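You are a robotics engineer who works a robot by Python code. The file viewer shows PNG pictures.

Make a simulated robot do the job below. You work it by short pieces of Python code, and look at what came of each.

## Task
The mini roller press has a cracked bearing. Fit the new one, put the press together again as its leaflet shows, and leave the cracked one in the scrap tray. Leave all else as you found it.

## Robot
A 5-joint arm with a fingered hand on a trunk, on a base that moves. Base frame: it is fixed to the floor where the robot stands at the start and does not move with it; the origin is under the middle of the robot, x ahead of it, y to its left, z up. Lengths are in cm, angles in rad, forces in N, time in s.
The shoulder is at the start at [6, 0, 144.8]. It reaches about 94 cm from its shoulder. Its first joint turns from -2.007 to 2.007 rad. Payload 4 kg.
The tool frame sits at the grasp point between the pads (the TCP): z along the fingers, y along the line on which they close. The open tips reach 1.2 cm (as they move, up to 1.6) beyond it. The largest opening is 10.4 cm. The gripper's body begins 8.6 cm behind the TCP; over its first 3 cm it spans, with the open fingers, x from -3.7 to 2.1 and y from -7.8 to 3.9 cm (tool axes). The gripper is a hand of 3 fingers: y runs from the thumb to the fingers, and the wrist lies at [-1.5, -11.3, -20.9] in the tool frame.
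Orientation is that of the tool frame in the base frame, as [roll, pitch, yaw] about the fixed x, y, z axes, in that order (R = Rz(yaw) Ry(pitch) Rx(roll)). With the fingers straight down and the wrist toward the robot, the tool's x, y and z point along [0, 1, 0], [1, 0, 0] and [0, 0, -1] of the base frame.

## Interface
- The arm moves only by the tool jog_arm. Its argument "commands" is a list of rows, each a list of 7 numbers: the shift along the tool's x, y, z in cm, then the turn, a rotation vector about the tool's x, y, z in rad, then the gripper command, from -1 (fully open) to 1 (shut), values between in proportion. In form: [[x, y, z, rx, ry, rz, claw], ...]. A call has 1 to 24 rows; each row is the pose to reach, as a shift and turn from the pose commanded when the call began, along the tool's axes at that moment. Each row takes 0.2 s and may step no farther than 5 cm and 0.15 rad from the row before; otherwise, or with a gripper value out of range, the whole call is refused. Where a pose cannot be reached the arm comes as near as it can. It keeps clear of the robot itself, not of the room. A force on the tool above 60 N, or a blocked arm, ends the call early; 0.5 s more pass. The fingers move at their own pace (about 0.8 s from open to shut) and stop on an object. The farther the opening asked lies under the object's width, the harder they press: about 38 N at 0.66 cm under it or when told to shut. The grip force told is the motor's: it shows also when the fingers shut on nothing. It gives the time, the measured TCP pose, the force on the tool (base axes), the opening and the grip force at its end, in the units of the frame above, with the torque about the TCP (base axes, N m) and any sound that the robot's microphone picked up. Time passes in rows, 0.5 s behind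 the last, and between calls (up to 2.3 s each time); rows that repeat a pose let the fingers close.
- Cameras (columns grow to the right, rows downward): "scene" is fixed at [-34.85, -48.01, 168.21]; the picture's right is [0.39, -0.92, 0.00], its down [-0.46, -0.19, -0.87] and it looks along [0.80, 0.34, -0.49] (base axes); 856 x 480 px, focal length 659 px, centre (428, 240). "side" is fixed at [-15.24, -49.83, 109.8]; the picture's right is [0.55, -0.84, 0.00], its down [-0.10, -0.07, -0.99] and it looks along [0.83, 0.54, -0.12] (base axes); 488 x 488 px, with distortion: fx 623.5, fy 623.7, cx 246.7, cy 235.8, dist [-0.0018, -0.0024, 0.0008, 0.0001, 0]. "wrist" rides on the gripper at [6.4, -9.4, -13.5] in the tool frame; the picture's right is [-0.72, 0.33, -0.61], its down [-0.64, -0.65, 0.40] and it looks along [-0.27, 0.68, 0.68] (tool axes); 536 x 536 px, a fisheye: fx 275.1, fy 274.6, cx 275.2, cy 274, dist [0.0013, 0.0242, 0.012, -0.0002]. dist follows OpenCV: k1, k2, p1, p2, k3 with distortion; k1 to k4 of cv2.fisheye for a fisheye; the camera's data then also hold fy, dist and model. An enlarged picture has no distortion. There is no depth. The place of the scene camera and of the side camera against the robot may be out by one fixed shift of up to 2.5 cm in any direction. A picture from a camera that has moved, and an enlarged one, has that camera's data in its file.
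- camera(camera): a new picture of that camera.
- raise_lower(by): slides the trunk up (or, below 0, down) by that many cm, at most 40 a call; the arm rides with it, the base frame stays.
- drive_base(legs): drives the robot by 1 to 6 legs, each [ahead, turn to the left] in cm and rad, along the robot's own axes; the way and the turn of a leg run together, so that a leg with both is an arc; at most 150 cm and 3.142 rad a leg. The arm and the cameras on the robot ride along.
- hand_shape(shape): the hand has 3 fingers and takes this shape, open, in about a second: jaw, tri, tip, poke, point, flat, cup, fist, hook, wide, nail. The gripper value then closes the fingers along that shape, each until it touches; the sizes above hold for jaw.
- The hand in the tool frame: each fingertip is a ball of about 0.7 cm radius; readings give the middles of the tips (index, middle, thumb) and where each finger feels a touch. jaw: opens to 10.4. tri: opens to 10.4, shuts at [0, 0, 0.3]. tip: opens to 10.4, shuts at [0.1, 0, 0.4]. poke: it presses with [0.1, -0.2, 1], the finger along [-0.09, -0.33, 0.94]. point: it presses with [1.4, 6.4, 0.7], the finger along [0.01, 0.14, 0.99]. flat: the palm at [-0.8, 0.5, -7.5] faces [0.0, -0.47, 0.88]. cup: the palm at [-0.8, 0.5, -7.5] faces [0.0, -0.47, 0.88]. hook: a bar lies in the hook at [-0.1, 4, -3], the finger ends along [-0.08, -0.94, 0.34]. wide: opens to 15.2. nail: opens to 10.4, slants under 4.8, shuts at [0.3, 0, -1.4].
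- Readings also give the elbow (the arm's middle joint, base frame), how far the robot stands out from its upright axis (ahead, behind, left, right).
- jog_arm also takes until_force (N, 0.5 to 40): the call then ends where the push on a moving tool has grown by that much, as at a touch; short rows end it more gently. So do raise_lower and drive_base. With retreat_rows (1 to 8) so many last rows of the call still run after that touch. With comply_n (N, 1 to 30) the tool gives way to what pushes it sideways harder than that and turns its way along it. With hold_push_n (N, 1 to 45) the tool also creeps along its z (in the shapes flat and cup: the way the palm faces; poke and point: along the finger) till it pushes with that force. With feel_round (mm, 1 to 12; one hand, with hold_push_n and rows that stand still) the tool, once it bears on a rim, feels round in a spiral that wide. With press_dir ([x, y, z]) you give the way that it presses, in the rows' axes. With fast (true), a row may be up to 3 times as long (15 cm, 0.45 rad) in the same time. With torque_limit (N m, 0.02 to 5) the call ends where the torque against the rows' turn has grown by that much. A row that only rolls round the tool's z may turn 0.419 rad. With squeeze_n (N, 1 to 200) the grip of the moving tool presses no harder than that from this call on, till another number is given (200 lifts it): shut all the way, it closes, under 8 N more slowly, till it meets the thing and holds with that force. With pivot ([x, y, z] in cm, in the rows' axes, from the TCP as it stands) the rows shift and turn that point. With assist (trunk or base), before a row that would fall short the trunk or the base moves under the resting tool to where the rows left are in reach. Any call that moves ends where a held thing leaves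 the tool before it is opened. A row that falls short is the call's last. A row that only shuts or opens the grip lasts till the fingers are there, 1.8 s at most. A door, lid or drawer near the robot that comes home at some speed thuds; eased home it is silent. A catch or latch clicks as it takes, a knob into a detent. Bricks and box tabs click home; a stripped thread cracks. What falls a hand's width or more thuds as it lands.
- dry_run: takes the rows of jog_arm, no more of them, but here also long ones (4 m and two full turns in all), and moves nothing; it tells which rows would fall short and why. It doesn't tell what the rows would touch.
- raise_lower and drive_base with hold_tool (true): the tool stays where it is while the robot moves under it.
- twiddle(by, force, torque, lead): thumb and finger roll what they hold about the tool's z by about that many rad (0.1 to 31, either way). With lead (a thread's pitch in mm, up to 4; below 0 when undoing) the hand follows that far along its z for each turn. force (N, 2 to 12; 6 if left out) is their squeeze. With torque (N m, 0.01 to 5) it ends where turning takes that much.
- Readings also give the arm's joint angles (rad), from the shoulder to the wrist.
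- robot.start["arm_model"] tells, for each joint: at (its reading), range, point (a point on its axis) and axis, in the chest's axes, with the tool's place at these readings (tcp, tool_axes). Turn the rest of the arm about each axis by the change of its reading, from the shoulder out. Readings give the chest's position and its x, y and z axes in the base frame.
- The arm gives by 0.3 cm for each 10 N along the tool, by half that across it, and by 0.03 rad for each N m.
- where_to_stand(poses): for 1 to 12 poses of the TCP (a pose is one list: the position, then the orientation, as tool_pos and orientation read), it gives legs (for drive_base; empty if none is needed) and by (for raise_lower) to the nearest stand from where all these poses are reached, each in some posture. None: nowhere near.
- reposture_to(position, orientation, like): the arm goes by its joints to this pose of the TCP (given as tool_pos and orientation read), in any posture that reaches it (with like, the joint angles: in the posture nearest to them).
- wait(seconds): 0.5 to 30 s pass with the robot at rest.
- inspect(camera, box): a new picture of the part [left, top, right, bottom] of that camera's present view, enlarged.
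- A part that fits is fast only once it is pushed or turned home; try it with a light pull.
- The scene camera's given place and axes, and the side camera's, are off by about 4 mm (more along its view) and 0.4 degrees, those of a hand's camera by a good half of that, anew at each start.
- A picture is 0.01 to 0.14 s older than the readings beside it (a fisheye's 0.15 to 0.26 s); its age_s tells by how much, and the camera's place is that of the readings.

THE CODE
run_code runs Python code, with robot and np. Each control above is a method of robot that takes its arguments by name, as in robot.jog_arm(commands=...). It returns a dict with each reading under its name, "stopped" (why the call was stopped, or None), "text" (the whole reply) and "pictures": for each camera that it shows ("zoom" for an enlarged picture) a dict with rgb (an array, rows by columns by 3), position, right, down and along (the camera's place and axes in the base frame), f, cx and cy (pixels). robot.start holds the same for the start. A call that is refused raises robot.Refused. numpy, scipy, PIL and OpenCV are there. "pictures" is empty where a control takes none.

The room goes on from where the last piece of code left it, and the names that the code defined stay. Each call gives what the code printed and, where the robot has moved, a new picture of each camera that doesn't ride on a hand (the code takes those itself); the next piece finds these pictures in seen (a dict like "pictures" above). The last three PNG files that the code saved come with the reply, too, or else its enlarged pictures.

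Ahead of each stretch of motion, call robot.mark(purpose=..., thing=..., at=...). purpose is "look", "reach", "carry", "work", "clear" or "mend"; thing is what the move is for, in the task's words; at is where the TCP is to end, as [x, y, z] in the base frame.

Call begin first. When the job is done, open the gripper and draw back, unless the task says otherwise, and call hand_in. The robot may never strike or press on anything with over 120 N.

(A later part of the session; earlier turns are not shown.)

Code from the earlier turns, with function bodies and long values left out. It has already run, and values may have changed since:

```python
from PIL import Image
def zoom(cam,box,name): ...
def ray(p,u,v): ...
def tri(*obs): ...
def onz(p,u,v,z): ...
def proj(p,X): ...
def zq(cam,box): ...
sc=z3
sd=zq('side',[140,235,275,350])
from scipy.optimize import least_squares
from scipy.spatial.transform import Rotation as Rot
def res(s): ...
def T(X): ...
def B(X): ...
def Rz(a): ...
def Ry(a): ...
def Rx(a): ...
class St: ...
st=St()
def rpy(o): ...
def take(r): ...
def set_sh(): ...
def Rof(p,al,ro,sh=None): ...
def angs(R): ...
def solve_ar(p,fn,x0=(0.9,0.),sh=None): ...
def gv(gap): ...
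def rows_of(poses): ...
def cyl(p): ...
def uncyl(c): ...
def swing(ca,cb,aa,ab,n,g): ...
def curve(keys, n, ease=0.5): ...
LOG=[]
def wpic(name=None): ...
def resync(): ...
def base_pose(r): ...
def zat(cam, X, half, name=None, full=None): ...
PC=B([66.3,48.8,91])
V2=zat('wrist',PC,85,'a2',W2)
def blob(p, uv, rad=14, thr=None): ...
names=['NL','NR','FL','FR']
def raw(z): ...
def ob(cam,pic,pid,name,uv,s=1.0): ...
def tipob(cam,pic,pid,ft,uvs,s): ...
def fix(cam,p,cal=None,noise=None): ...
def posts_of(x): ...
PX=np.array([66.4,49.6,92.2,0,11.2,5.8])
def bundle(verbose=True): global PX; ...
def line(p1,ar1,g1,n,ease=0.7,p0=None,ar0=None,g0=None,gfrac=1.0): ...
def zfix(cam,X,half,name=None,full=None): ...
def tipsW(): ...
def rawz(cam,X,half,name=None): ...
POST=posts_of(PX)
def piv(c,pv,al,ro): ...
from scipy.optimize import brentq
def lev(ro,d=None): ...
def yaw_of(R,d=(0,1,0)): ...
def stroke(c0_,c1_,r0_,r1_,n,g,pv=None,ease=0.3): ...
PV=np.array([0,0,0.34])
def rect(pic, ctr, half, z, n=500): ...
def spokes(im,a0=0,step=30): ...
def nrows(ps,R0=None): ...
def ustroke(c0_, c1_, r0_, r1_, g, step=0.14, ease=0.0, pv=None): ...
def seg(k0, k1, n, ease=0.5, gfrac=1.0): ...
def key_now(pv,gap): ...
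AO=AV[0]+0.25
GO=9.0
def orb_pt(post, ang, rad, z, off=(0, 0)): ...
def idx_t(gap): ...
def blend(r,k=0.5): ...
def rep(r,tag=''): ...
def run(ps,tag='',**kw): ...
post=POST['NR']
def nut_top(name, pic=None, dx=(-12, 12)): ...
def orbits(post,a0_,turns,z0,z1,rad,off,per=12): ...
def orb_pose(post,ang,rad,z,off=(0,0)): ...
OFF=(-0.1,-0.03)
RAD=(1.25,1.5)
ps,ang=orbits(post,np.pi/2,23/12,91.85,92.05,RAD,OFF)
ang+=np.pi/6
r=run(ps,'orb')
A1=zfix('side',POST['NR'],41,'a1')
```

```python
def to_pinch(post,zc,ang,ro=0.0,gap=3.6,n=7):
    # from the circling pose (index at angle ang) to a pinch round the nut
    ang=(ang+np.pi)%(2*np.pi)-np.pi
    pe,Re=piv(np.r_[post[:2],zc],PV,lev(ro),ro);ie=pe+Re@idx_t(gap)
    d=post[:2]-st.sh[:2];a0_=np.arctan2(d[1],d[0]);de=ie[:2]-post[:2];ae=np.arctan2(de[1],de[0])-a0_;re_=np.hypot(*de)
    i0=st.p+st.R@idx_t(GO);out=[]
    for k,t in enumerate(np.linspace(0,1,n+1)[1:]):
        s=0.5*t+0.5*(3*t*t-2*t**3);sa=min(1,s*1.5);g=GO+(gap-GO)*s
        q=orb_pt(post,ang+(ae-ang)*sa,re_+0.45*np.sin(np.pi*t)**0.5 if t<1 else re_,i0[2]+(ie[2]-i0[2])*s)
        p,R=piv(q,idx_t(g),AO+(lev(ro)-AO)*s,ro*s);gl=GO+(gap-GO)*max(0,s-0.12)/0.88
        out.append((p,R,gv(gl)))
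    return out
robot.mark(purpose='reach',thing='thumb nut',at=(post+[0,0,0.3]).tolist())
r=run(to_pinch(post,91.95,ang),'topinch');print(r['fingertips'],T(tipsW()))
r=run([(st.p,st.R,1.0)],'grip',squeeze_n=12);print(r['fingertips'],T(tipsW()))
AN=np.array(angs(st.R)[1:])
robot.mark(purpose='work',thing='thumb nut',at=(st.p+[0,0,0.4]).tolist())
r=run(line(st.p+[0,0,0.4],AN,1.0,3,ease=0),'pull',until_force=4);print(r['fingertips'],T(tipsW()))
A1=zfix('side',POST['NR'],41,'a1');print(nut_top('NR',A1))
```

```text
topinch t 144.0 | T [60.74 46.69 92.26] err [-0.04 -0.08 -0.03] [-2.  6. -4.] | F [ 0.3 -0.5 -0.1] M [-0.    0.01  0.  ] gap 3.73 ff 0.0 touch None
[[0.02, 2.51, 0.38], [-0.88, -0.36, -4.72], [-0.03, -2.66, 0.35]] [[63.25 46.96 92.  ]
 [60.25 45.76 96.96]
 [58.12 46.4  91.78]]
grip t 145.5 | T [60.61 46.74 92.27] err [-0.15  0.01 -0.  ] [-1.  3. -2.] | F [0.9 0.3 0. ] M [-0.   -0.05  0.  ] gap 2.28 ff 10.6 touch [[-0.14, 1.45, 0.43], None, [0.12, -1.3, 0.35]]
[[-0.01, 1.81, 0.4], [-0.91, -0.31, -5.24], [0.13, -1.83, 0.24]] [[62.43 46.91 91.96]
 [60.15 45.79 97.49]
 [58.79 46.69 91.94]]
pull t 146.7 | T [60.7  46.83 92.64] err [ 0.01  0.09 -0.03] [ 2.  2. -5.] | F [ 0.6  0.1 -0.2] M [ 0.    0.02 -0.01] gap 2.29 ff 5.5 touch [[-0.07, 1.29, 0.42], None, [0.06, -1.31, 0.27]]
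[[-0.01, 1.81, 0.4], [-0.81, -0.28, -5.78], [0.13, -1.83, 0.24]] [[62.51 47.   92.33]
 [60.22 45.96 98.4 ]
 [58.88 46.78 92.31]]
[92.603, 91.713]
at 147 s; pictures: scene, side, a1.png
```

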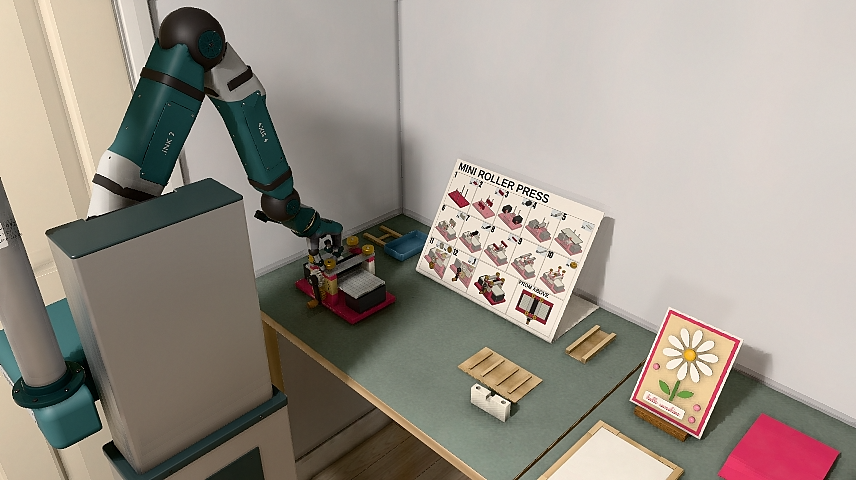

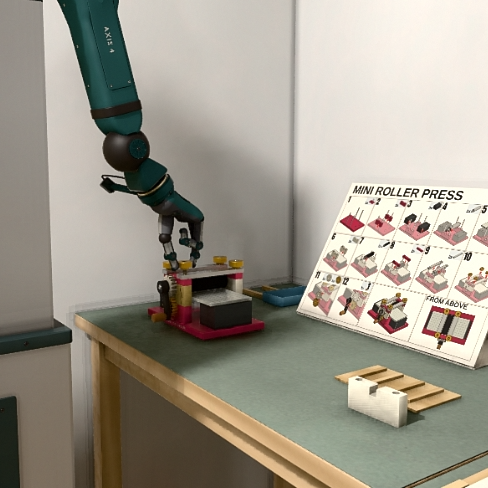

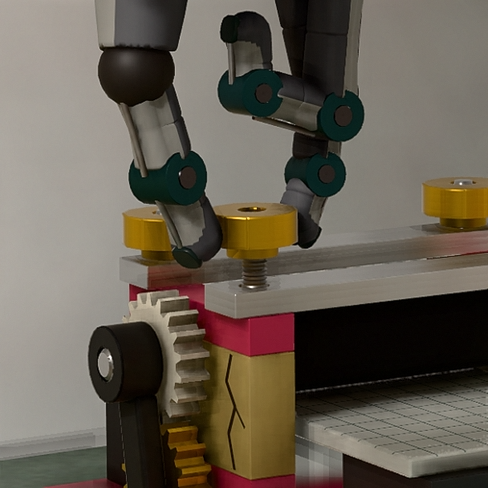

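```python
def travel(p1,ar1,g1=None,lift=0.0,drop=0.0,up0=4.0,up1=4.0,vmax=4.0,vend=0.7,acc=1.1,gspan=(0.0,1.0),arspan=(0.0,1.0),via=None):
    # straight lift, rounded arc, straight drop; rows spaced by a smooth speed profile
    p0=st.p.copy();p1=np.array(p1,float);ar0=np.array(angs(st.R)[1:]);ar1=np.array(ar1,float);g1=st.g if g1 is None else g1
    a=p0+[0,0,lift];b=p1+[0,0,drop];K=[a,a+[0,0,up0]]+([np.array(v,float) for v in via] if via else [])+[b+[0,0,up1],b]
    from math import comb
    t=np.linspace(0,1,300);m=len(K)-1;Q=sum(np.outer(comb(m,i)*t**i*(1-t)**(m-i),K[i]) for i in range(m+1))
    sQ=np.r_[0,np.cumsum(np.linalg.norm(np.diff(Q,axis=0),axis=1))];fr=sQ/max(sQ[-1],1e-6)
    Pp=np.vstack([np.linspace(p0,a,20)[:-1],Q,np.linspace(b,p1,20)[1:]]);fr=np.r_[np.zeros(19),fr,np.ones(19)]
    sm=lambda f,sp:(lambda x:3*x*x-2*x**3)(np.clip((f-sp[0])/(sp[1]-sp[0]),0,1))
    AR=ar0+np.outer(sm(fr,arspan),ar1-ar0);G=st.g+(g1-st.g)*sm(fr,gspan)
    Rs=[Rof(p,*x) for p,x in zip(Pp,AR)]
    ds=np.linalg.norm(np.diff(Pp,axis=0),axis=1);da=np.array([Rot.from_matrix(x.T@y).magnitude() for x,y in zip(Rs[:-1],Rs[1:])])
    s=np.r_[0,np.cumsum(ds)];sm_=(s[1:]+s[:-1])/2
    v=np.minimum(vmax,np.sqrt(vend**2+2*acc*np.minimum(np.maximum(sm_-0.6*lift,0),np.maximum(s[-1]-sm_-0.6*drop,0))))
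    tt=np.r_[0,np.cumsum(np.maximum(ds/v,da/0.135)+1e-9)];n=int(np.ceil(tt[-1]));out=[]
    for x in np.linspace(0,tt[-1],n+1)[1:]:
        p=np.array([np.interp(x,tt,Pp[:,j]) for j in range(3)]);ar=[np.interp(x,tt,AR[:,j]) for j in range(2)]
        out.append((p,Rof(p,*ar),float(np.interp(x,tt,G))))
    return out
def go(ps,tag='',**kw):
    while len(ps)>24:
        k=len(ps)//2 if len(ps)<=48 else 24
        r=run(ps[:k],tag,**kw);ps=ps[k:]
        if r['stopped']: return r
    return run(ps,tag,**kw)
ZT=79.7
SC=np.array([16.8,-12.0])
def bar_spot(S,v):
    yaw=np.arctan2(*(np.array(S)-SC)[::-1])-np.arctan2(v-SC[1],66.45-SC[0]);d=np.array([np.cos(yaw),np.sin(yaw)])
    return np.array(S)-4.3*d,np.array(S)+4.3*d
n1,f1=bar_spot((72,29),46.7);n2,f2=bar_spot((62,21),52.55)
SPOT={'NR':n2,'NL':n1,'FR':f2,'FL':f1};print(SPOT)
HN=92.27-91.05  # TCP above the nut's bottom
tgt=B([*SPOT['NR'],ZT+HN+0.5])
robot.mark(purpose='carry',thing='thumb nut',at=(tgt-[0,0,0.5]).tolist())
ps=travel(tgt,AN,lift=1.2,drop=1.0,up0=4,up1=10);print(len(ps))
r=go(ps,'carry');print(r['fingertips'],T(tipsW()))
A1=zfix('side',tgt,41,'a1');A3=zfix('wrist',tgt,60,'a3')
```

```text
{'NR': array([57.87, 22.21]), 'NL': array([67.81, 29.98]), 'FR': array([66.13, 19.79]), 'FL': array([76.19, 28.02])}
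13
carry t 149.3 | T [58.43 25.34 88.18] err [0.56 3.13 6.76] [ 2. -0. 66.] | F [ 0.2 -0.1  0.3] M [-0.01  0.02  0.01] gap 2.27 ff 4.8 touch [[-0.13, 1.32, 0.35], None, [0.07, -1.44, 0.33]]
    out of reach, approached as far as the arm can: row 9 (row 9: joint 1 at its end (1 is at the shoulder); short by 0.4 cm and 0.0 rad)
[[0.03, 1.63, 0.49], [-0.81, -0.28, -5.78], [-0.01, -1.91, 0.17]] [[59.97 24.74 87.77]
 [57.6  24.8  93.94]
 [56.67 26.05 87.92]]
at 149 s; pictures: scene, side, a1.png, a3.png
```

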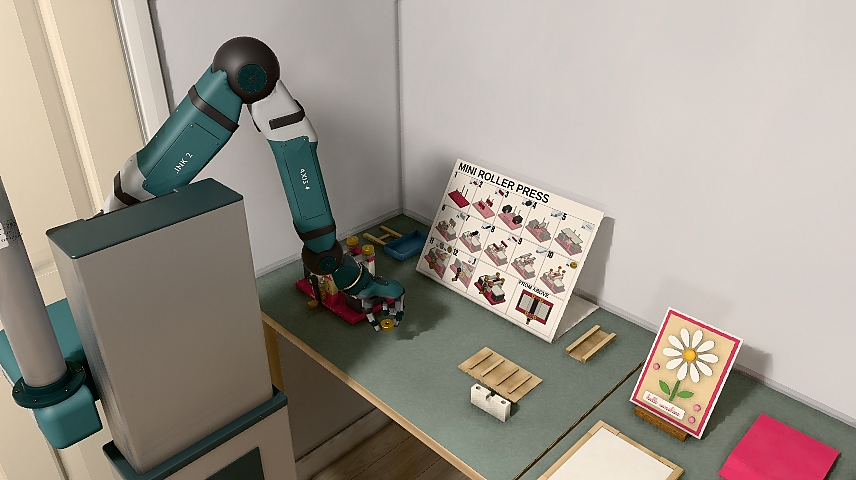

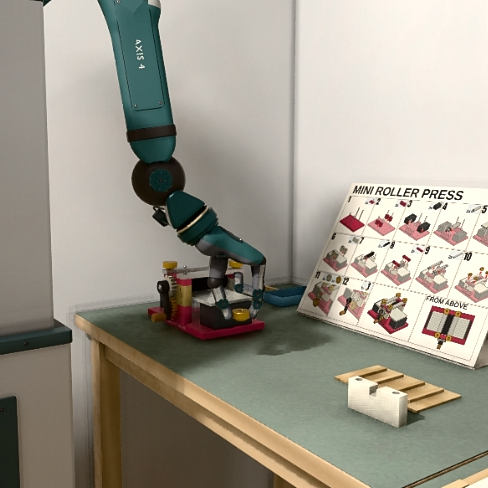

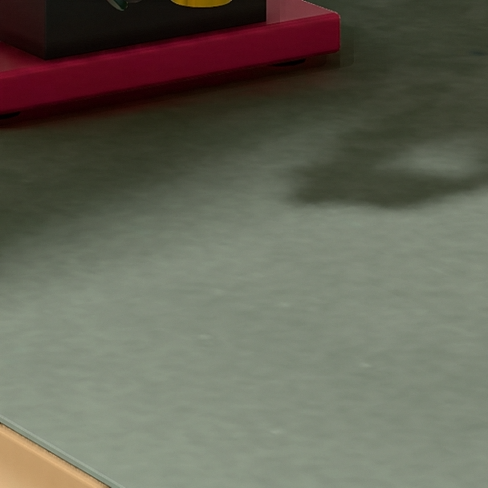

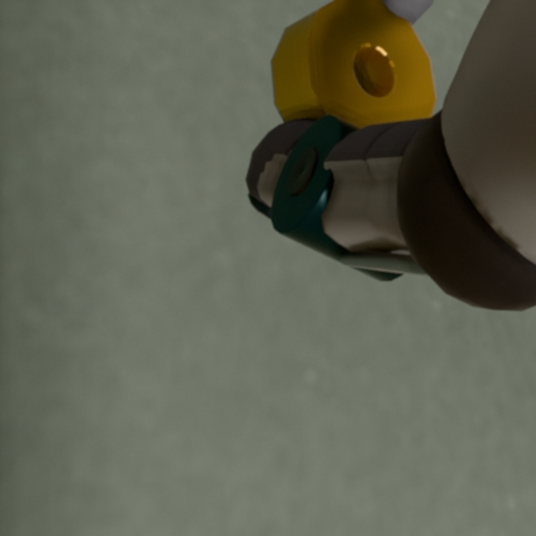

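```python
def run(ps,tag='',**kw):
    r=robot.jog_arm(commands=rows_of(ps),**kw);take(r)
    if r['stopped'] or 'out of reach' in r['text'] or any(k in kw for k in ('hold_push_n','comply_n')):
        st.p=st.mp.copy();st.R=st.mR.copy();rep(r,tag)
        if not r['stopped'] and 'out of reach' in r['text']: r['stopped']='out of reach'
    else:
        st.p=np.array(ps[-1][0],float);st.R=ps[-1][1].copy();rep(r,tag);blend(r)
    st.g=ps[-1][2];LOG.append((tag,st.p.copy(),st.R.copy(),st.mp.copy(),st.mR.copy(),r['joint angles']));return r
def ok(ps):
    d=robot.dry_run(commands=rows_of(ps if len(ps)<=24 else ps[1::2]+[ps[-1]]))['text']
    if 'every row' not in d: print(d)
    return 'every row' in d
st.p=st.mp.copy();st.R=st.mR.copy()
n1,f1=bar_spot((66.5,32.3),46.7);n2,f2=bar_spot((62.5,26.3),52.55)
SPOT={'NR':n2,'NL':n1,'FR':f2,'FL':f1};print(SPOT)
tgt=B([*SPOT['NR'],ZT+HN+0.5])
robot.mark(purpose='carry',thing='thumb nut',at=(tgt-[0,0,0.5]).tolist())
ps=line(tgt,AN,1.0,5)
if ok(ps):
    r=run(ps,'over')
    r=run(line(st.p-[0,0,0.9],AN,1.0,5,ease=0),'touch',until_force=2.5);print(r['fingertips'],T(tipsW()))
    A1=zfix('side',tgt,41,'a1');A3=zfix('wrist',tgt,60,'a3')
```

```text
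{'NR': array([58.3 , 27.23]), 'NL': array([62.24, 32.9 ]), 'FR': array([66.7 , 25.37]), 'FL': array([70.76, 31.7 ])}
over t 150.7 | T [58.33 26.92 81.35] err [ 0.03 -0.3  -0.07] [-2. -3. -5.] | F [-0.6 -0.  -0.2] M [-0.01  0.01  0.01] gap 2.33 ff 5.3 touch [[-0.11, 1.29, 0.41], None, [0.11, -1.27, 0.27]]
touch t 151.7 | T [58.35 26.92 81.35] err [0. 0. 0.] [0. 0. 0.] | F [-0.1 -1.1  1.8] M [0.01 0.   0.02] gap 2.08 ff 6.5 touch [[-0.08, 1.31, 0.36], None, [0.23, -1.63, 0.52]]
    stopped in row 2: the force on the tool changed by as much as was asked; the commanded pose now lies on the row's line, as far along as the tool got
[[-0.01, 1.81, 0.41], [-0.81, -0.28, -5.78], [-0.03, -1.93, 0.31]] [[60.06 26.28 81.04]
 [57.53 26.37 87.11]
 [56.55 27.55 80.94]]
at 152 s; pictures: scene, side, a1.png, a3.png
```

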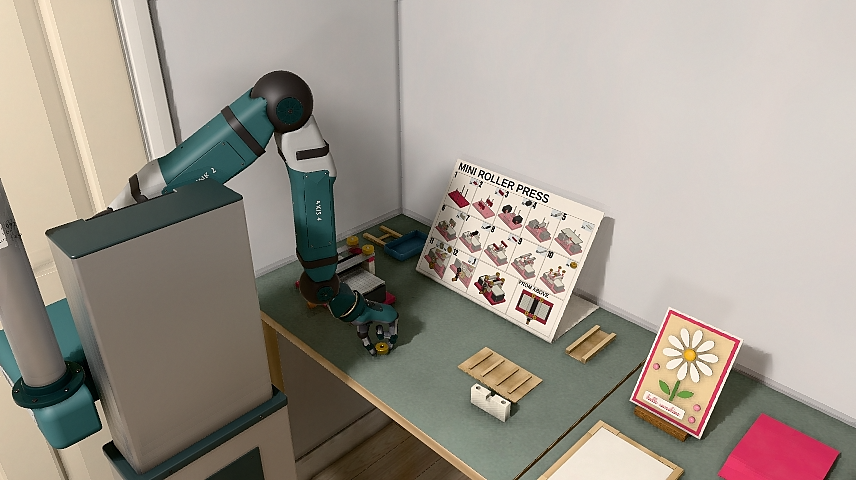

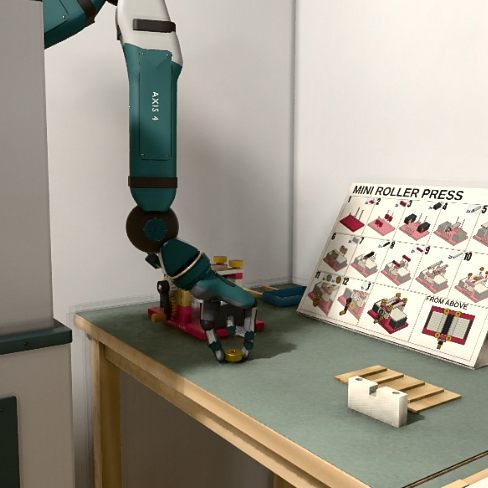

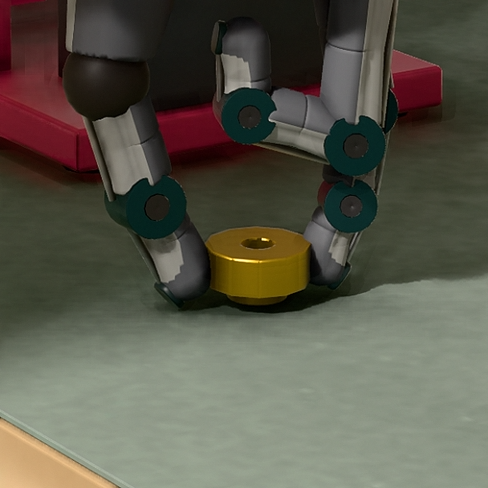

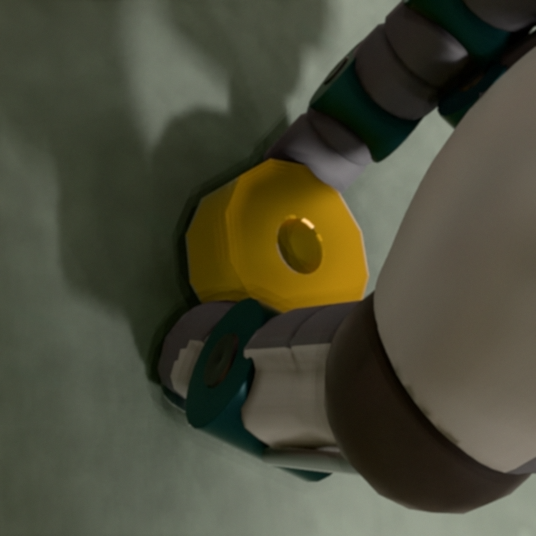

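```python
NUTPOSE={'NR':(st.p.copy(),st.R.copy())}
robot.mark(purpose='clear',thing='thumb nut',at=(st.p+[0,0,2]).tolist())
r=run([(st.p,st.R,gv(3.9))],'open')
def reach_nut(n,ro=0.45,zc=91.52,up0=12):
    post=POST[n];c=np.r_[post[:2],zc];p,R=piv(c,PV,lev(ro)+0.01,ro)
    robot.mark(purpose='reach',thing='thumb nut',at=p.tolist())
    ps=travel(p,angs(R)[1:],gv(3.8),lift=1.5,drop=1.5,up0=up0,up1=3,arspan=(0.2,0.9))
    assert ok(ps)
    r=go(ps,'reach '+n);print(r['fingertips'],T(tipsW()));return c
H0={n:nut_top(n) for n in ('NL','FL','FR')};print(H0)
c=reach_nut('NL')
A1=zfix('side',POST['NL'],41,'a1');A3=zfix('wrist',POST['NL'],60,'a3');print(proj(A3,POST['NL']));A2=zfix('side',B([*SPOT['NR'],80.5]),41,'a2')
```

```text
open t 152.9 | T [58.34 26.92 81.37] err [-0.01 -0.    0.02] [0. 0. 0.] | F [ 0.8 -0.5  1.6] M [0.02 0.04 0.01] gap 4.45 ff 0.0 touch [None, None, [0.37, -3.65, 1.11]]
{'NL': [93.374, 91.646], 'FL': [90.858, 90.857], 'FR': [90.844, 90.833]}
reach NL t 156.0 | T [60.71 52.58 91.79] err [-0.14  0.06 -0.05] [-4.  1.  4.] | F [-0.1  0.4 -0.5] M [0.01 0.   0.04] gap 3.94 ff 0.0 touch None
[[0.03, 2.59, 0.37], [-0.83, -0.34, -4.71], [0.03, -2.68, 0.25]] [[63.3  52.32 91.55]
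 [59.87 50.53 96.04]
 [58.09 53.09 91.45]]
[[284.05 233.68]]
at 156 s; pictures: scene, side, a1.png, a3.png, a2.png
```

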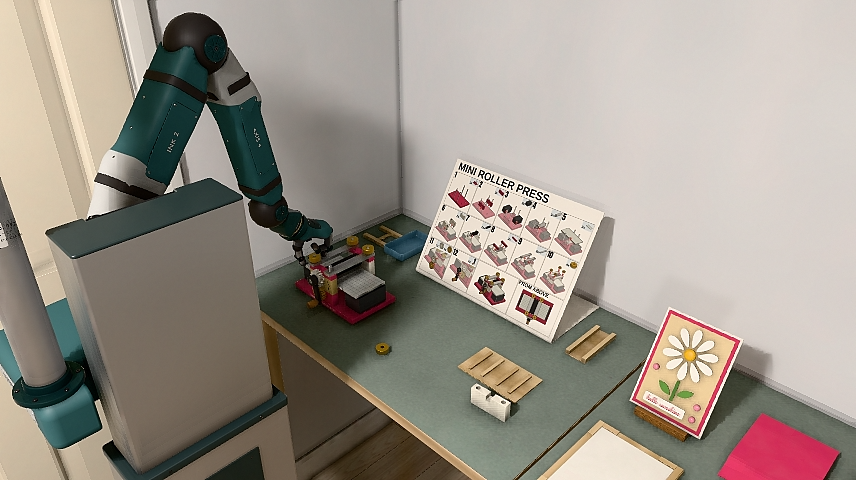

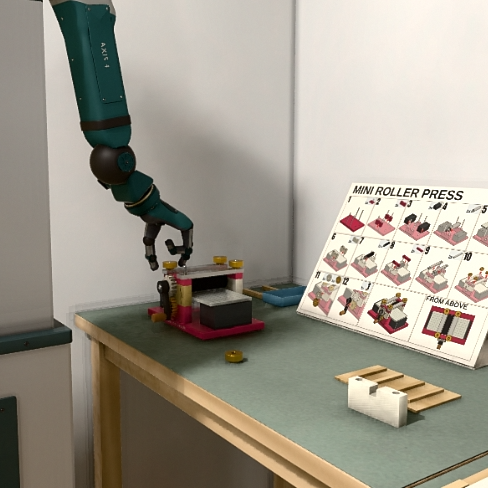

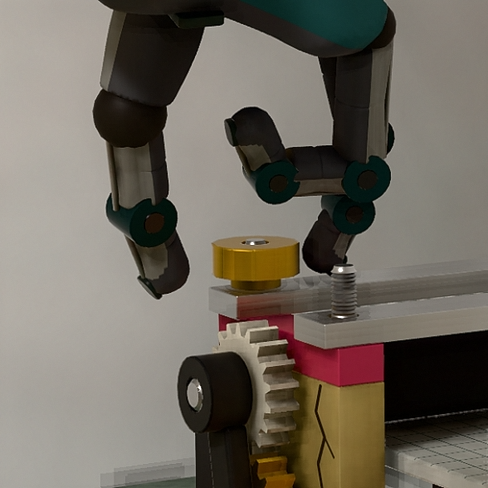

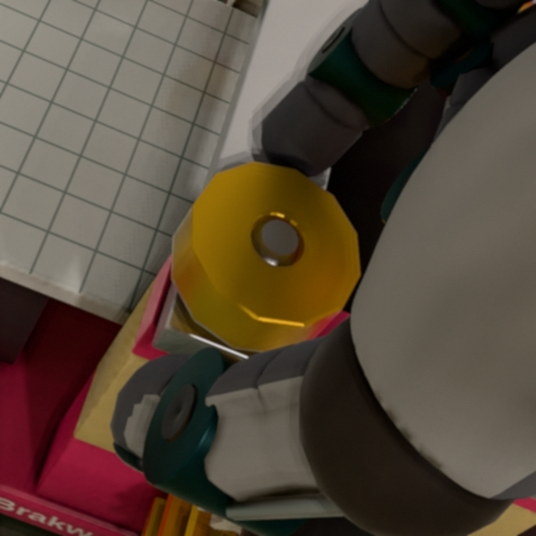

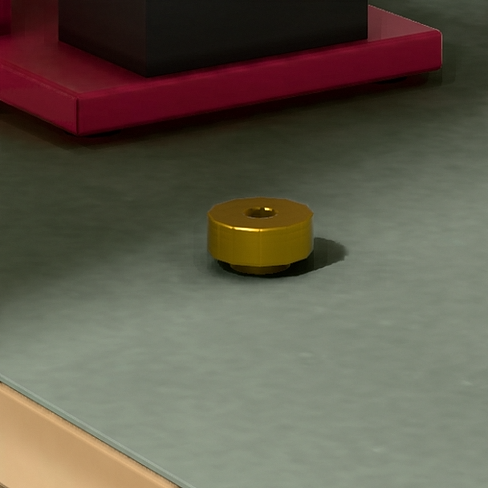

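```python
def nut_view(n,z=91.95,name='a2',ref=None):
    q=zfix('scene',POST[n],40);im=spokes(rect(q,POST[n],1.8,z,400),0)
    return im
def crack(n,c,r0_=0.45,r1_=-0.6):
    robot.mark(purpose='work',thing='thumb nut',at=st.p.tolist())
    for sq in (15,34):
        r=run([(st.p,st.R,1.0)],'grip%d'%sq,squeeze_n=sq);print(r['fingertips'])
        if abs(r['fingertips'][2][0])>0.35 or r['stopped']: return r
    r=run(ustroke(c,c,r0_,r1_,1.0,step=0.055),'crack');print(r['fingertips'],T(tipsW()));return r
im0=nut_view('NL');H0['NL']=nut_top('NL',A1);print(H0)
r=crack('NL',c)
Image.fromarray(np.hstack([im0,nut_view('NL'),spokes(rect(zfix('wrist',POST['NL'],45),POST['NL'],1.8,91.95,400),0)])).save('a2.png')
A1=zfix('side',POST['NL'],41,'a1')
```

```text
{'NL': [90.805, 90.827], 'FL': [90.858, 90.857], 'FR': [90.844, 90.833]}
grip15 t 157.5 | T [60.69 52.58 91.76] err [-0.09  0.02 -0.06] [-1.  1.  3.] | F [0.  0.2 0.1] M [-0.01  0.03  0.01] gap 2.61 ff 7.2 touch [[0.01, 1.71, 0.38], None, [-0.06, -1.01, 0.11]]
[[0.1, 2.1, 0.41], [-0.97, -0.35, -4.91], [0.13, -1.61, 0.32]]
grip34 t 158.3 | T [60.72 52.67 91.75] err [-0.02  0.11 -0.04] [-3. -1.  3.] | F [-0.3  2.7 -0.1] M [ 0.   -0.01  0.06] gap 2.42 ff 31.2 touch [[-0.21, 1.63, 0.31], None, [-0.09, -0.97, 0.27]]
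[[-0.01, 1.97, 0.29], [-0.94, -0.39, -5.65], [-0.03, -1.51, 0.22]]
crack t 162.8 | T [61.18 53.14 91.43] err [0. 0. 0.] [0. 0. 0.] | F [ 4.6 12.6 -4.4] M [0.05 0.02 0.04] gap 1.16 ff 34.1 touch [[0.08, 0.45, 0.07], None, None]
    stopped in row 20: the held thing left the tool; the commanded pose is now the measured one
[[0.31, 0.22, -0.11], [-0.9, -0.38, -5.95], [1.03, 1.37, -0.82]] [[61.17 53.53 91.46]
 [60.11 53.43 97.36]
 [61.57 54.91 91.99]]
at 164 s; pictures: scene, side, a2.png, a1.png
```

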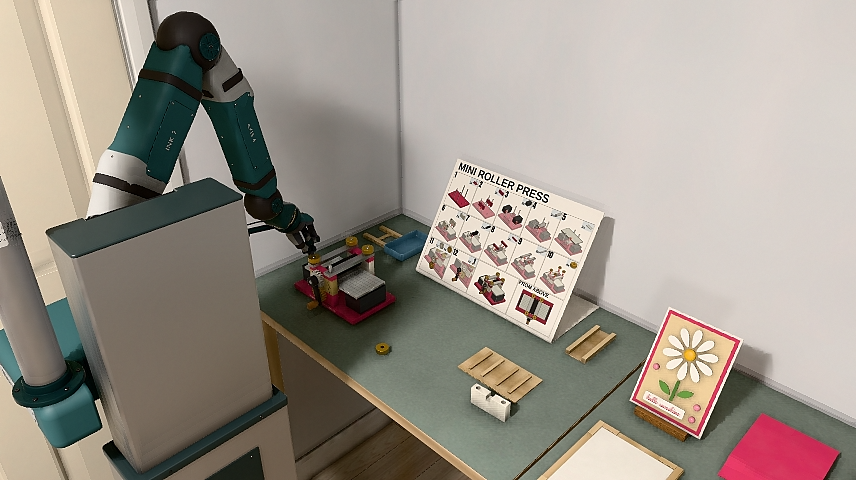

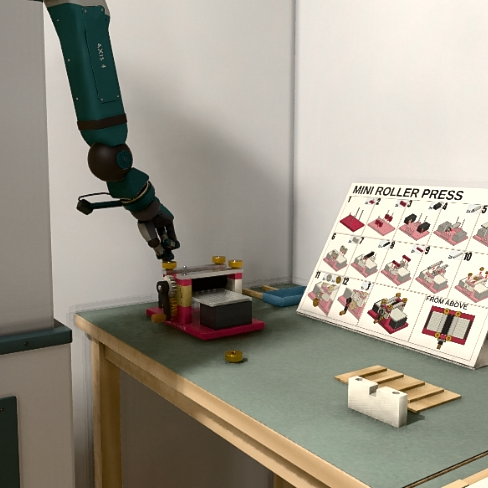

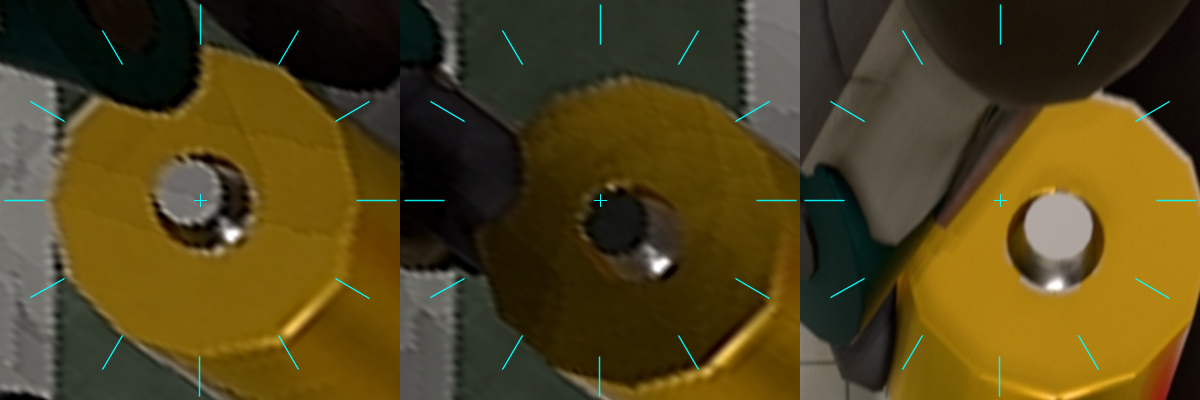

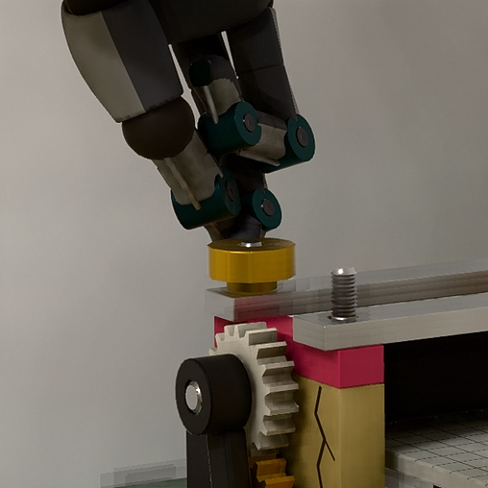

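```python
robot.mark(purpose='mend',thing='thumb nut',at=(POST['NL']+[0,0,1.6]).tolist())
ar=np.array(angs(st.R)[1:])
p1=st.p+B([0.1,0.25,0.9]);p2=st.p+B([0,0.2,2.2]);p3=POST['NL'].copy();p3[2]=93.8
ps=line(p1,ar,1.0,1)+line(p2,ar,1.0,1)+line(p3,[lev(0),0],gv(3.9),5,p0=p2,ar0=ar,g0=1.0,gfrac=0.5)
r=run(ps,'open');print(r['fingertips'],T(tipsW()))
r=robot.wait(seconds=0.5);take(r);st.p=st.mp.copy();st.R=st.mR.copy();rep(r,'w')
A1=zfix('side',PC,60,'a1');A2=zfix('scene',PC,40,'a2');A3=zfix('wrist',PC+B([-3,2,1]),100,'a3')
for A in (A1,A2,A3): print({n:proj(A,POST[n])[0].round(0).tolist() for n in names})
```

```text
open t 165.8 | T [60.47 52.3  93.81] err [-0.41 -0.31  0.01] [-3. -3.  1.] | F [0.1 0.  0.3] M [-0.01  0.04  0.01] gap 3.76 ff 0.1 touch None
[[0.07, 2.65, 0.42], [-0.9, -0.4, -4.68], [-0.02, -2.8, 0.26]] [[63.05 52.98 93.54]
 [60.03 51.29 98.46]
 [57.76 51.64 93.39]]
w t 166.3 | T [60.48 52.29 93.81] err [0. 0. 0.] [0. 0. 0.] | F [-0.3  0.2  0.2] M [-0.    0.01  0.  ] gap 3.76 ff 0.0 touch None
{'NL': [109.0, 217.0], 'NR': [169.0, 234.0], 'FL': [312.0, 197.0], 'FR': [378.0, 213.0]}
{'NL': [262.0, 231.0], 'NR': [355.0, 287.0], 'FL': [490.0, 130.0], 'FR': [584.0, 182.0]}
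{'NL': [198.0, 235.0], 'NR': [318.0, 379.0], 'FL': [334.0, 80.0], 'FR': [414.0, 182.0]}
at 166 s; pictures: scene, side, a1.png, a2.png, a3.png
```

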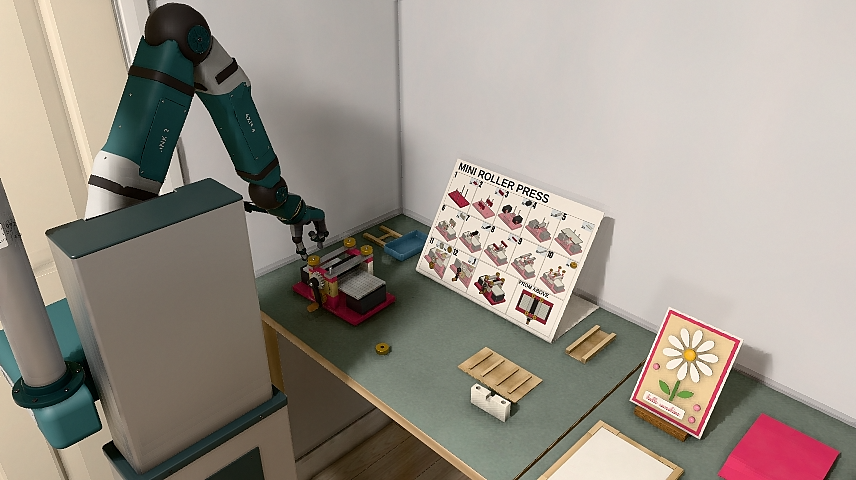

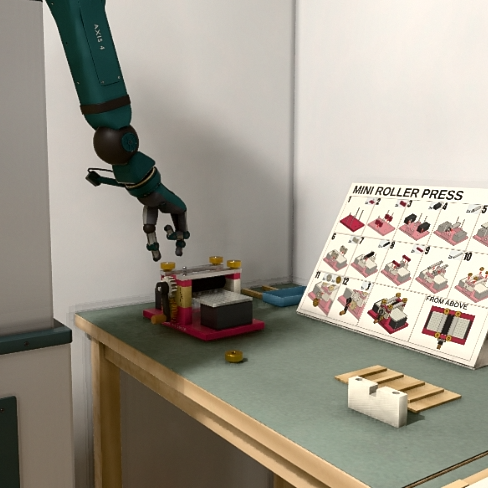

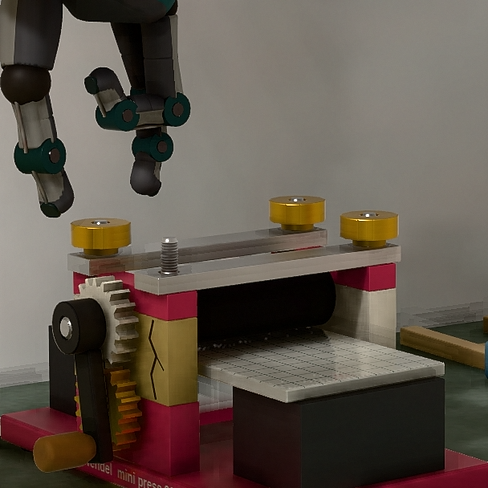

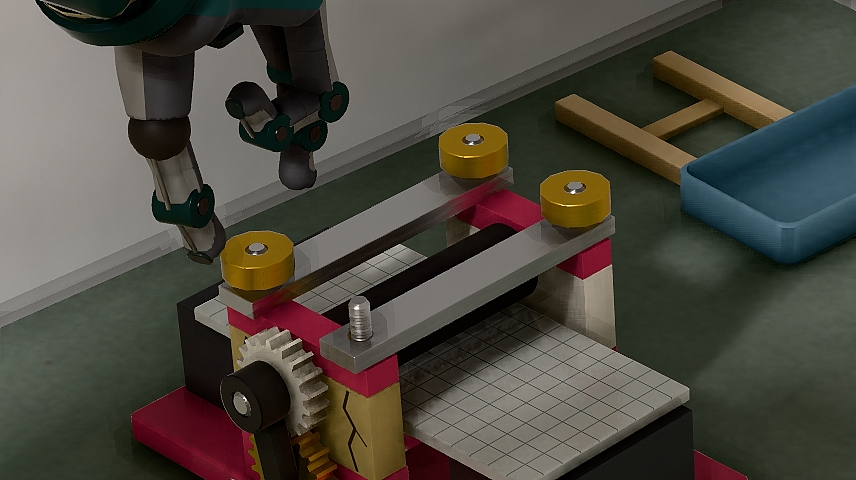

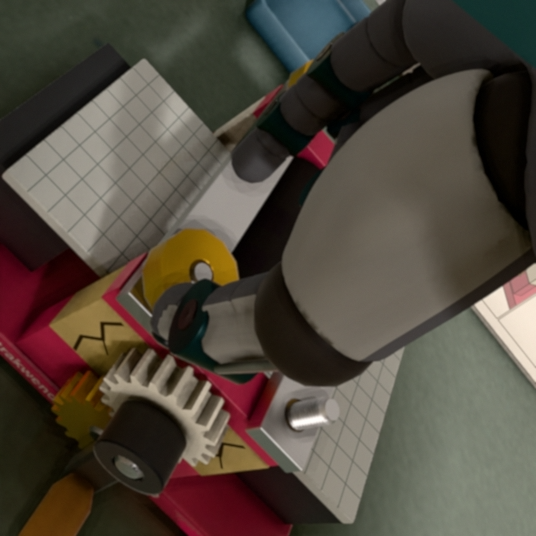

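```python
PX0=PX.copy();POST0={k:v.copy() for k,v in POST.items()}
def fit_press(obs,x0=None):
    # obs: list of (pic,name,uv,sigma)
    global PX,POST
    def f(x):
        q=posts_of([x[0],x[1],PX[2],x[2],PX[4],PX[5]])
        return np.concatenate([(proj(p,q[n])[0]-uv)/s for p,n,uv,s in obs])
    o=least_squares(f,[PX[0],PX[1],PX[3]]);PX=PX.copy();PX[[0,1,3]]=o.x;POST=posts_of(PX)
    print('press',o.x[:2].round(2),np.degrees(o.x[2]).round(2),'res',o.fun.round(1))
obs=[(A2,n,blob(A2,uv,12)[0],1.0) for n,uv in zip(names,[(257,246),(359,299),(473,138),(574,186)])]
print([o[2] for o in obs]);fit_press(obs)
print({n:(proj(A1,POST[n])[0].round(0).tolist(),proj(A3,POST[n])[0].round(0).tolist()) for n in names})
def PF(X): return (T(X)-np.r_[PX[:2],0])@Rz(PX[3])      # base -> press frame
def FP(q): return B(np.r_[PX[:2],0]+np.array(q,float)@Rz(PX[3]).T)
A4=zfix('scene',PC+[0,0,-5],56,'a1')
Image.fromarray(np.hstack([im0,nut_view('NL')])).save('a2.png')
def PF0(X): return (T(X)-np.r_[PX0[:2],0])@Rz(PX0[3])
s0=fix('scene',sc);d0=fix('side',sd)
for n,a_,b_ in [('base NR top',(397,424),(228,393)),('base FR top',(569,326),(449,351)),('shaft end',(230,265),(71,224)),('bed NR',(407,325),(250,283)),('bed FR',(522,263),(397,260)),('support NR',(424,343),(268,297))]:
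    print(n,PF0(tri((s0,*a_),(d0,*b_))[0]))
print('bed now',PF(onz(A2,690,393,86.2)),PF(onz(A3,145,60,86.2)),PF(onz(A3,3,174,86.2)),'before',PF0(onz(fix('wrist',V2),135,58,86.2)),PF0(onz(fix('wrist',V2),441,354,86.2)))
```

```text
[array([256.05, 246.64]), array([357.69, 299.85]), array([472.34, 138.06]), array([574.12, 186.47])]
press [65.77 49.23] 3.27 res [-0.3  0.2  0.   0.1  0.2 -0.1  0.1 -0.2]
{'NL': ([100.0, 221.0], [199.0, 275.0]), 'NR': ([169.0, 238.0], [328.0, 411.0]), 'FL': ([297.0, 199.0], [326.0, 89.0]), 'FR': ([369.0, 214.0], [411.0, 188.0])}
base NR top [ -6.7  -11.29  81.32]
base FR top [  6.69 -10.94  81.36]
shaft end [-9.32 -0.05 87.96]
bed NR [-4.4  -9.68 86.13]
bed FR [ 4.46 -9.45 86.14]
support NR [ -4.43 -11.27  85.73]
bed now [  4.27 -10.37  86.2 ] [ 4.56  8.97 86.2 ] [-4.48  9.01 86.2 ] before [ 4.36  9.51 86.2 ] [ 4.14 -9.48 86.2 ]
at 166 s; pictures: a1.png, a2.png
```

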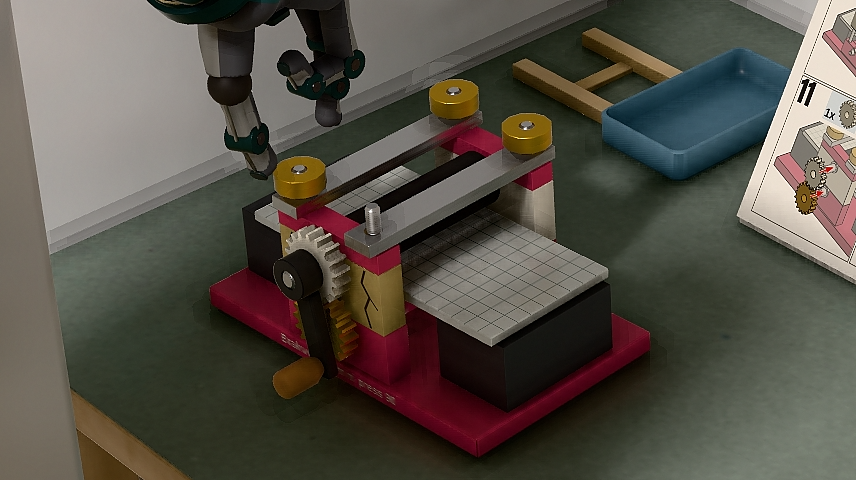

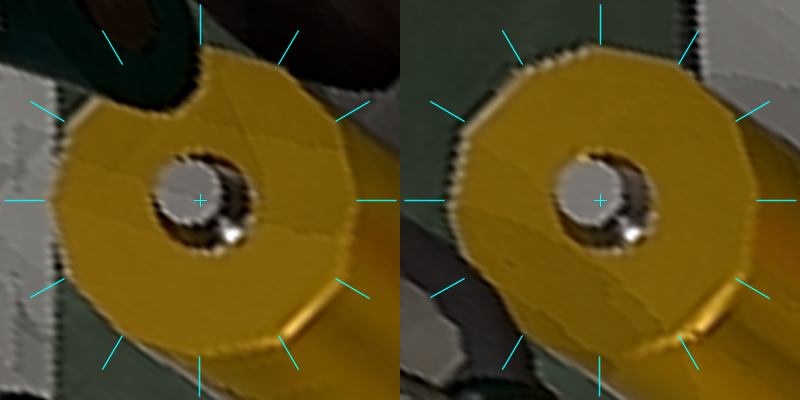

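```python
def ro_for_yaw(c,yaw): return brentq(lambda x:yaw_of(piv(c,PV,lev(x),x)[1])-yaw,-1.1,1.1)
def pinch_centre(r):
    ft=np.array(r['fingertips']);return st.mp+st.mR@((ft[0]+ft[2])/2)
def crack(n,c,y0,steps=(17,10,10,12),sq=31,sign=1):
    robot.mark(purpose='work',thing='thumb nut',at=st.p.tolist())
    r=run([(st.p,st.R,1.0)],'grip',squeeze_n=15)
    r=run([(st.p,st.R,1.0)],'grip',squeeze_n=sq);print(r['fingertips'],'pinch-post',T(pinch_centre(r)-POST[n]))
    if abs(r['fingertips'][2][0])>0.3 or r['stopped']: return r,None
    yaw=y0
    for s in steps:
        r0_=ro_for_yaw(c,yaw);yaw+=sign*s;r1_=ro_for_yaw(c,yaw)
        r=run(ustroke(c,c,r0_,r1_,1.0,step=0.1),'step %d'%yaw);print(r['fingertips'])
        if r['stopped']: return r,None
        k=0
        while abs(r['fingertips'][2][0])>0.3 and k<5:
            r=robot.wait(seconds=0.6);take(r);k+=1;print('   wait M',T(r['wrist_torque']).round(2),'F',T(r['mean force']).round(1),r['fingertips'][2],r['finger_force'])
        if abs(r['fingertips'][2][0])>0.3: return r,None
    return r,yaw
c=np.r_[POST['NL'][:2],91.5];ro=ro_for_yaw(c,8);p,R=piv(c,PV,lev(ro)+0.01,ro)
robot.mark(purpose='reach',thing='thumb nut',at=p.tolist())
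ps=line(p+[0,0,1.3],angs(R)[1:],gv(3.8),2);ps+=line(p,angs(R)[1:],gv(3.8),3,p0=ps[-1][0],ar0=angs(R)[1:],g0=gv(3.8))
r=run(ps,'down');print(r['fingertips'],T(tipsW()))
im0=nut_view('NL');H0['NL']=nut_top('NL')
r,yaw=crack('NL',c,8,steps=(17,))
Image.fromarray(np.hstack([im0,nut_view('NL'),spokes(rect(zfix('wrist',POST['NL'],45),POST['NL'],1.8,91.95,400),0)])).save('a2.png')
```

```text
down t 167.6 | T [59.91 51.86 92.04] err [-0.06  0.05  0.2 ] [2. 5. 0.] | F [0.3 1.1 0. ] M [ 0.03 -0.01 -0.01] gap 3.66 ff 0.1 touch None
[[-0.04, 2.57, 0.3], [-0.9, -0.4, -4.68], [-0.06, -2.71, 0.28]] [[62.47 52.19 91.84]
 [59.5  50.61 96.64]
 [57.25 51.44 91.65]]
grip t 169.1 | T [60.04 51.94 92.01] err [0.1  0.11 0.07] [1. 2. 0.] | F [0.4 0.9 0.1] M [ 0.02  0.01 -0.01] gap 2.24 ff 14.8 touch [[-0.07, 1.21, 0.39], None, [-0.21, -1.39, 0.29]]
grip t 169.9 | T [60.01 52.14 91.98] err [0.02 0.26 0.01] [0. 1. 0.] | F [ 0.5  4.1 -0.1] M [-0.02 -0.04  0.  ] gap 2.03 ff 31.3 touch [[-0.08, 1.23, 0.31], None, [0.01, -1.25, 0.18]]
[[-0.01, 1.59, 0.32], [-0.84, -0.28, -5.8], [0.23, -1.59, 0.24]] pinch-post [ 0.02  0.45 -0.3 ]
step 25 t 171.3 | T [60.02 52.06 91.94] err [0.08 0.2  0.1 ] [ 5.  1. -3.] | F [-1.4  9.4  2.7] M [ 0.02  0.06 -0.2 ] gap 1.91 ff 30.7 touch [[-0.01, 1.24, 0.32], None, [0.4, -1.21, 0.22]]
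[[-0.01, 1.59, 0.32], [-0.92, -0.16, -5.89], [0.65, -1.55, 0.21]]
   wait M [ 0.04  0.05 -0.19] F [-1.4  9.5  2.3] [0.65, -1.55, 0.21] 31.0
   wait M [ 0.07  0.02 -0.22] F [-2.3 10.7  2.4] [0.65, -1.55, 0.21] 31.2
   wait M [0.05 0.01 0.01] F [-2.  13.2  2.1] [0.65, -1.22, 0.05] 30.5
   wait M [0.01 0.   0.01] F [0.6 8.  1. ] [0.76, -1.14, 0.03] 30.5
   wait M [ 0.04 -0.   -0.03] F [0.8 7.5 1.3] [0.76, -1.14, 0.03] 31.4
at 175 s; pictures: scene, side, a2.png
```

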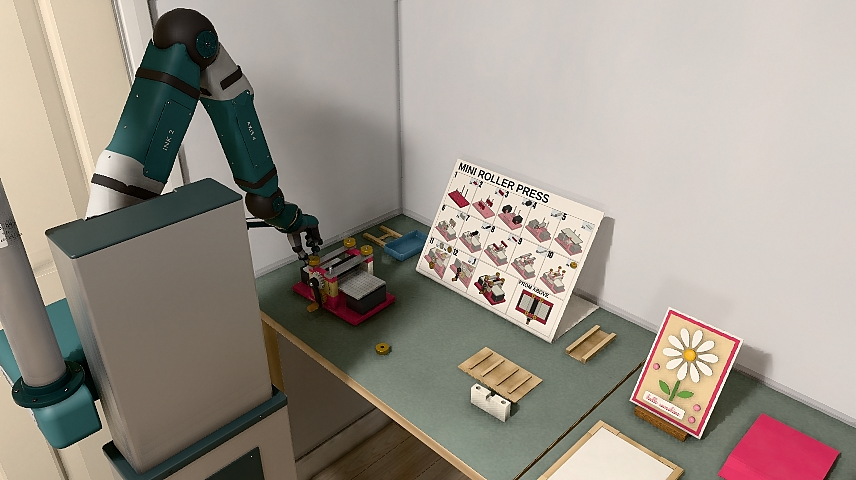

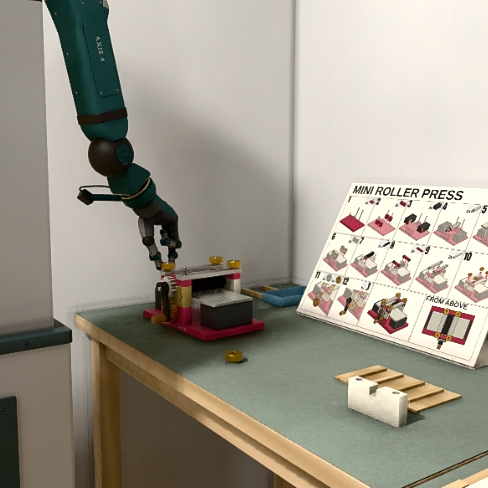

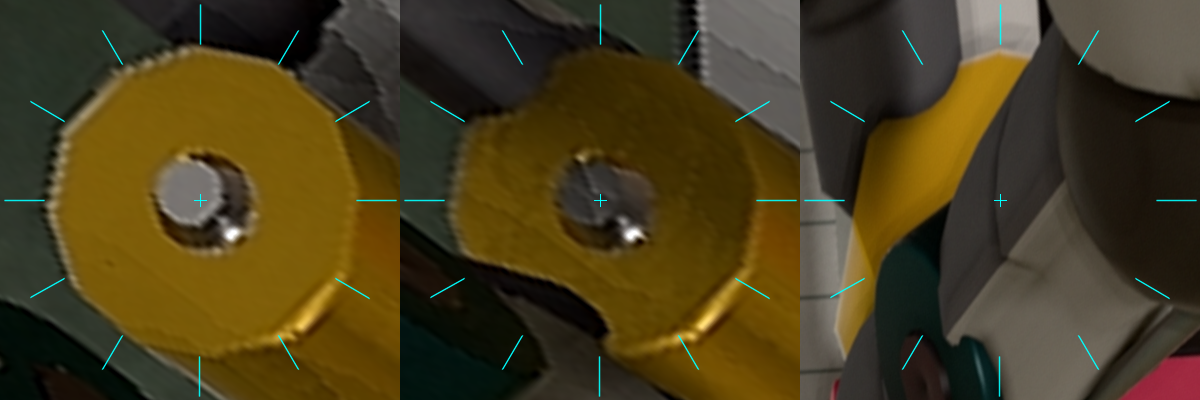

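```python
robot.mark(purpose='mend',thing='thumb nut',at=st.p.tolist())
r=run([(st.p,st.R,gv(3.9))]*3,'open');print(r['fingertips'],T(tipsW()))
A1=zfix('side',POST['NL'],41,'a1');A2=zfix('scene',PC,40,'a2');A3=zfix('wrist',POST['NL'],60,'a3')
for A in (A1,A2,A3): print({n:proj(A,POST[n])[0].round(0).tolist() for n in names})
```

```text
open t 177.2 | T [60.07 52.02 91.91] err [0.11 0.15 0.08] [2. 0. 0.] | F [-0.4  1.7  0.2] M [-0.01 -0.04 -0.02] gap 4.07 ff 0.2 touch None
[[-0.01, 2.76, 0.36], [-0.91, -0.45, -4.69], [0.03, -2.85, 0.41]] [[62.62 53.13 91.71]
 [59.5  51.58 96.65]
 [57.53 50.79 91.35]]
{'NL': [254.0, 240.0], 'NR': [354.0, 265.0], 'FL': [542.0, 207.0], 'FR': [647.0, 229.0]}
{'NL': [256.0, 247.0], 'NR': [358.0, 300.0], 'FL': [473.0, 138.0], 'FR': [574.0, 186.0]}
{'NL': [284.0, 236.0], 'NR': [456.0, 560.0], 'FL': [531.0, 5.0], 'FR': [640.0, 223.0]}
at 177 s; pictures: scene, side, a1.png, a2.png, a3.png
```

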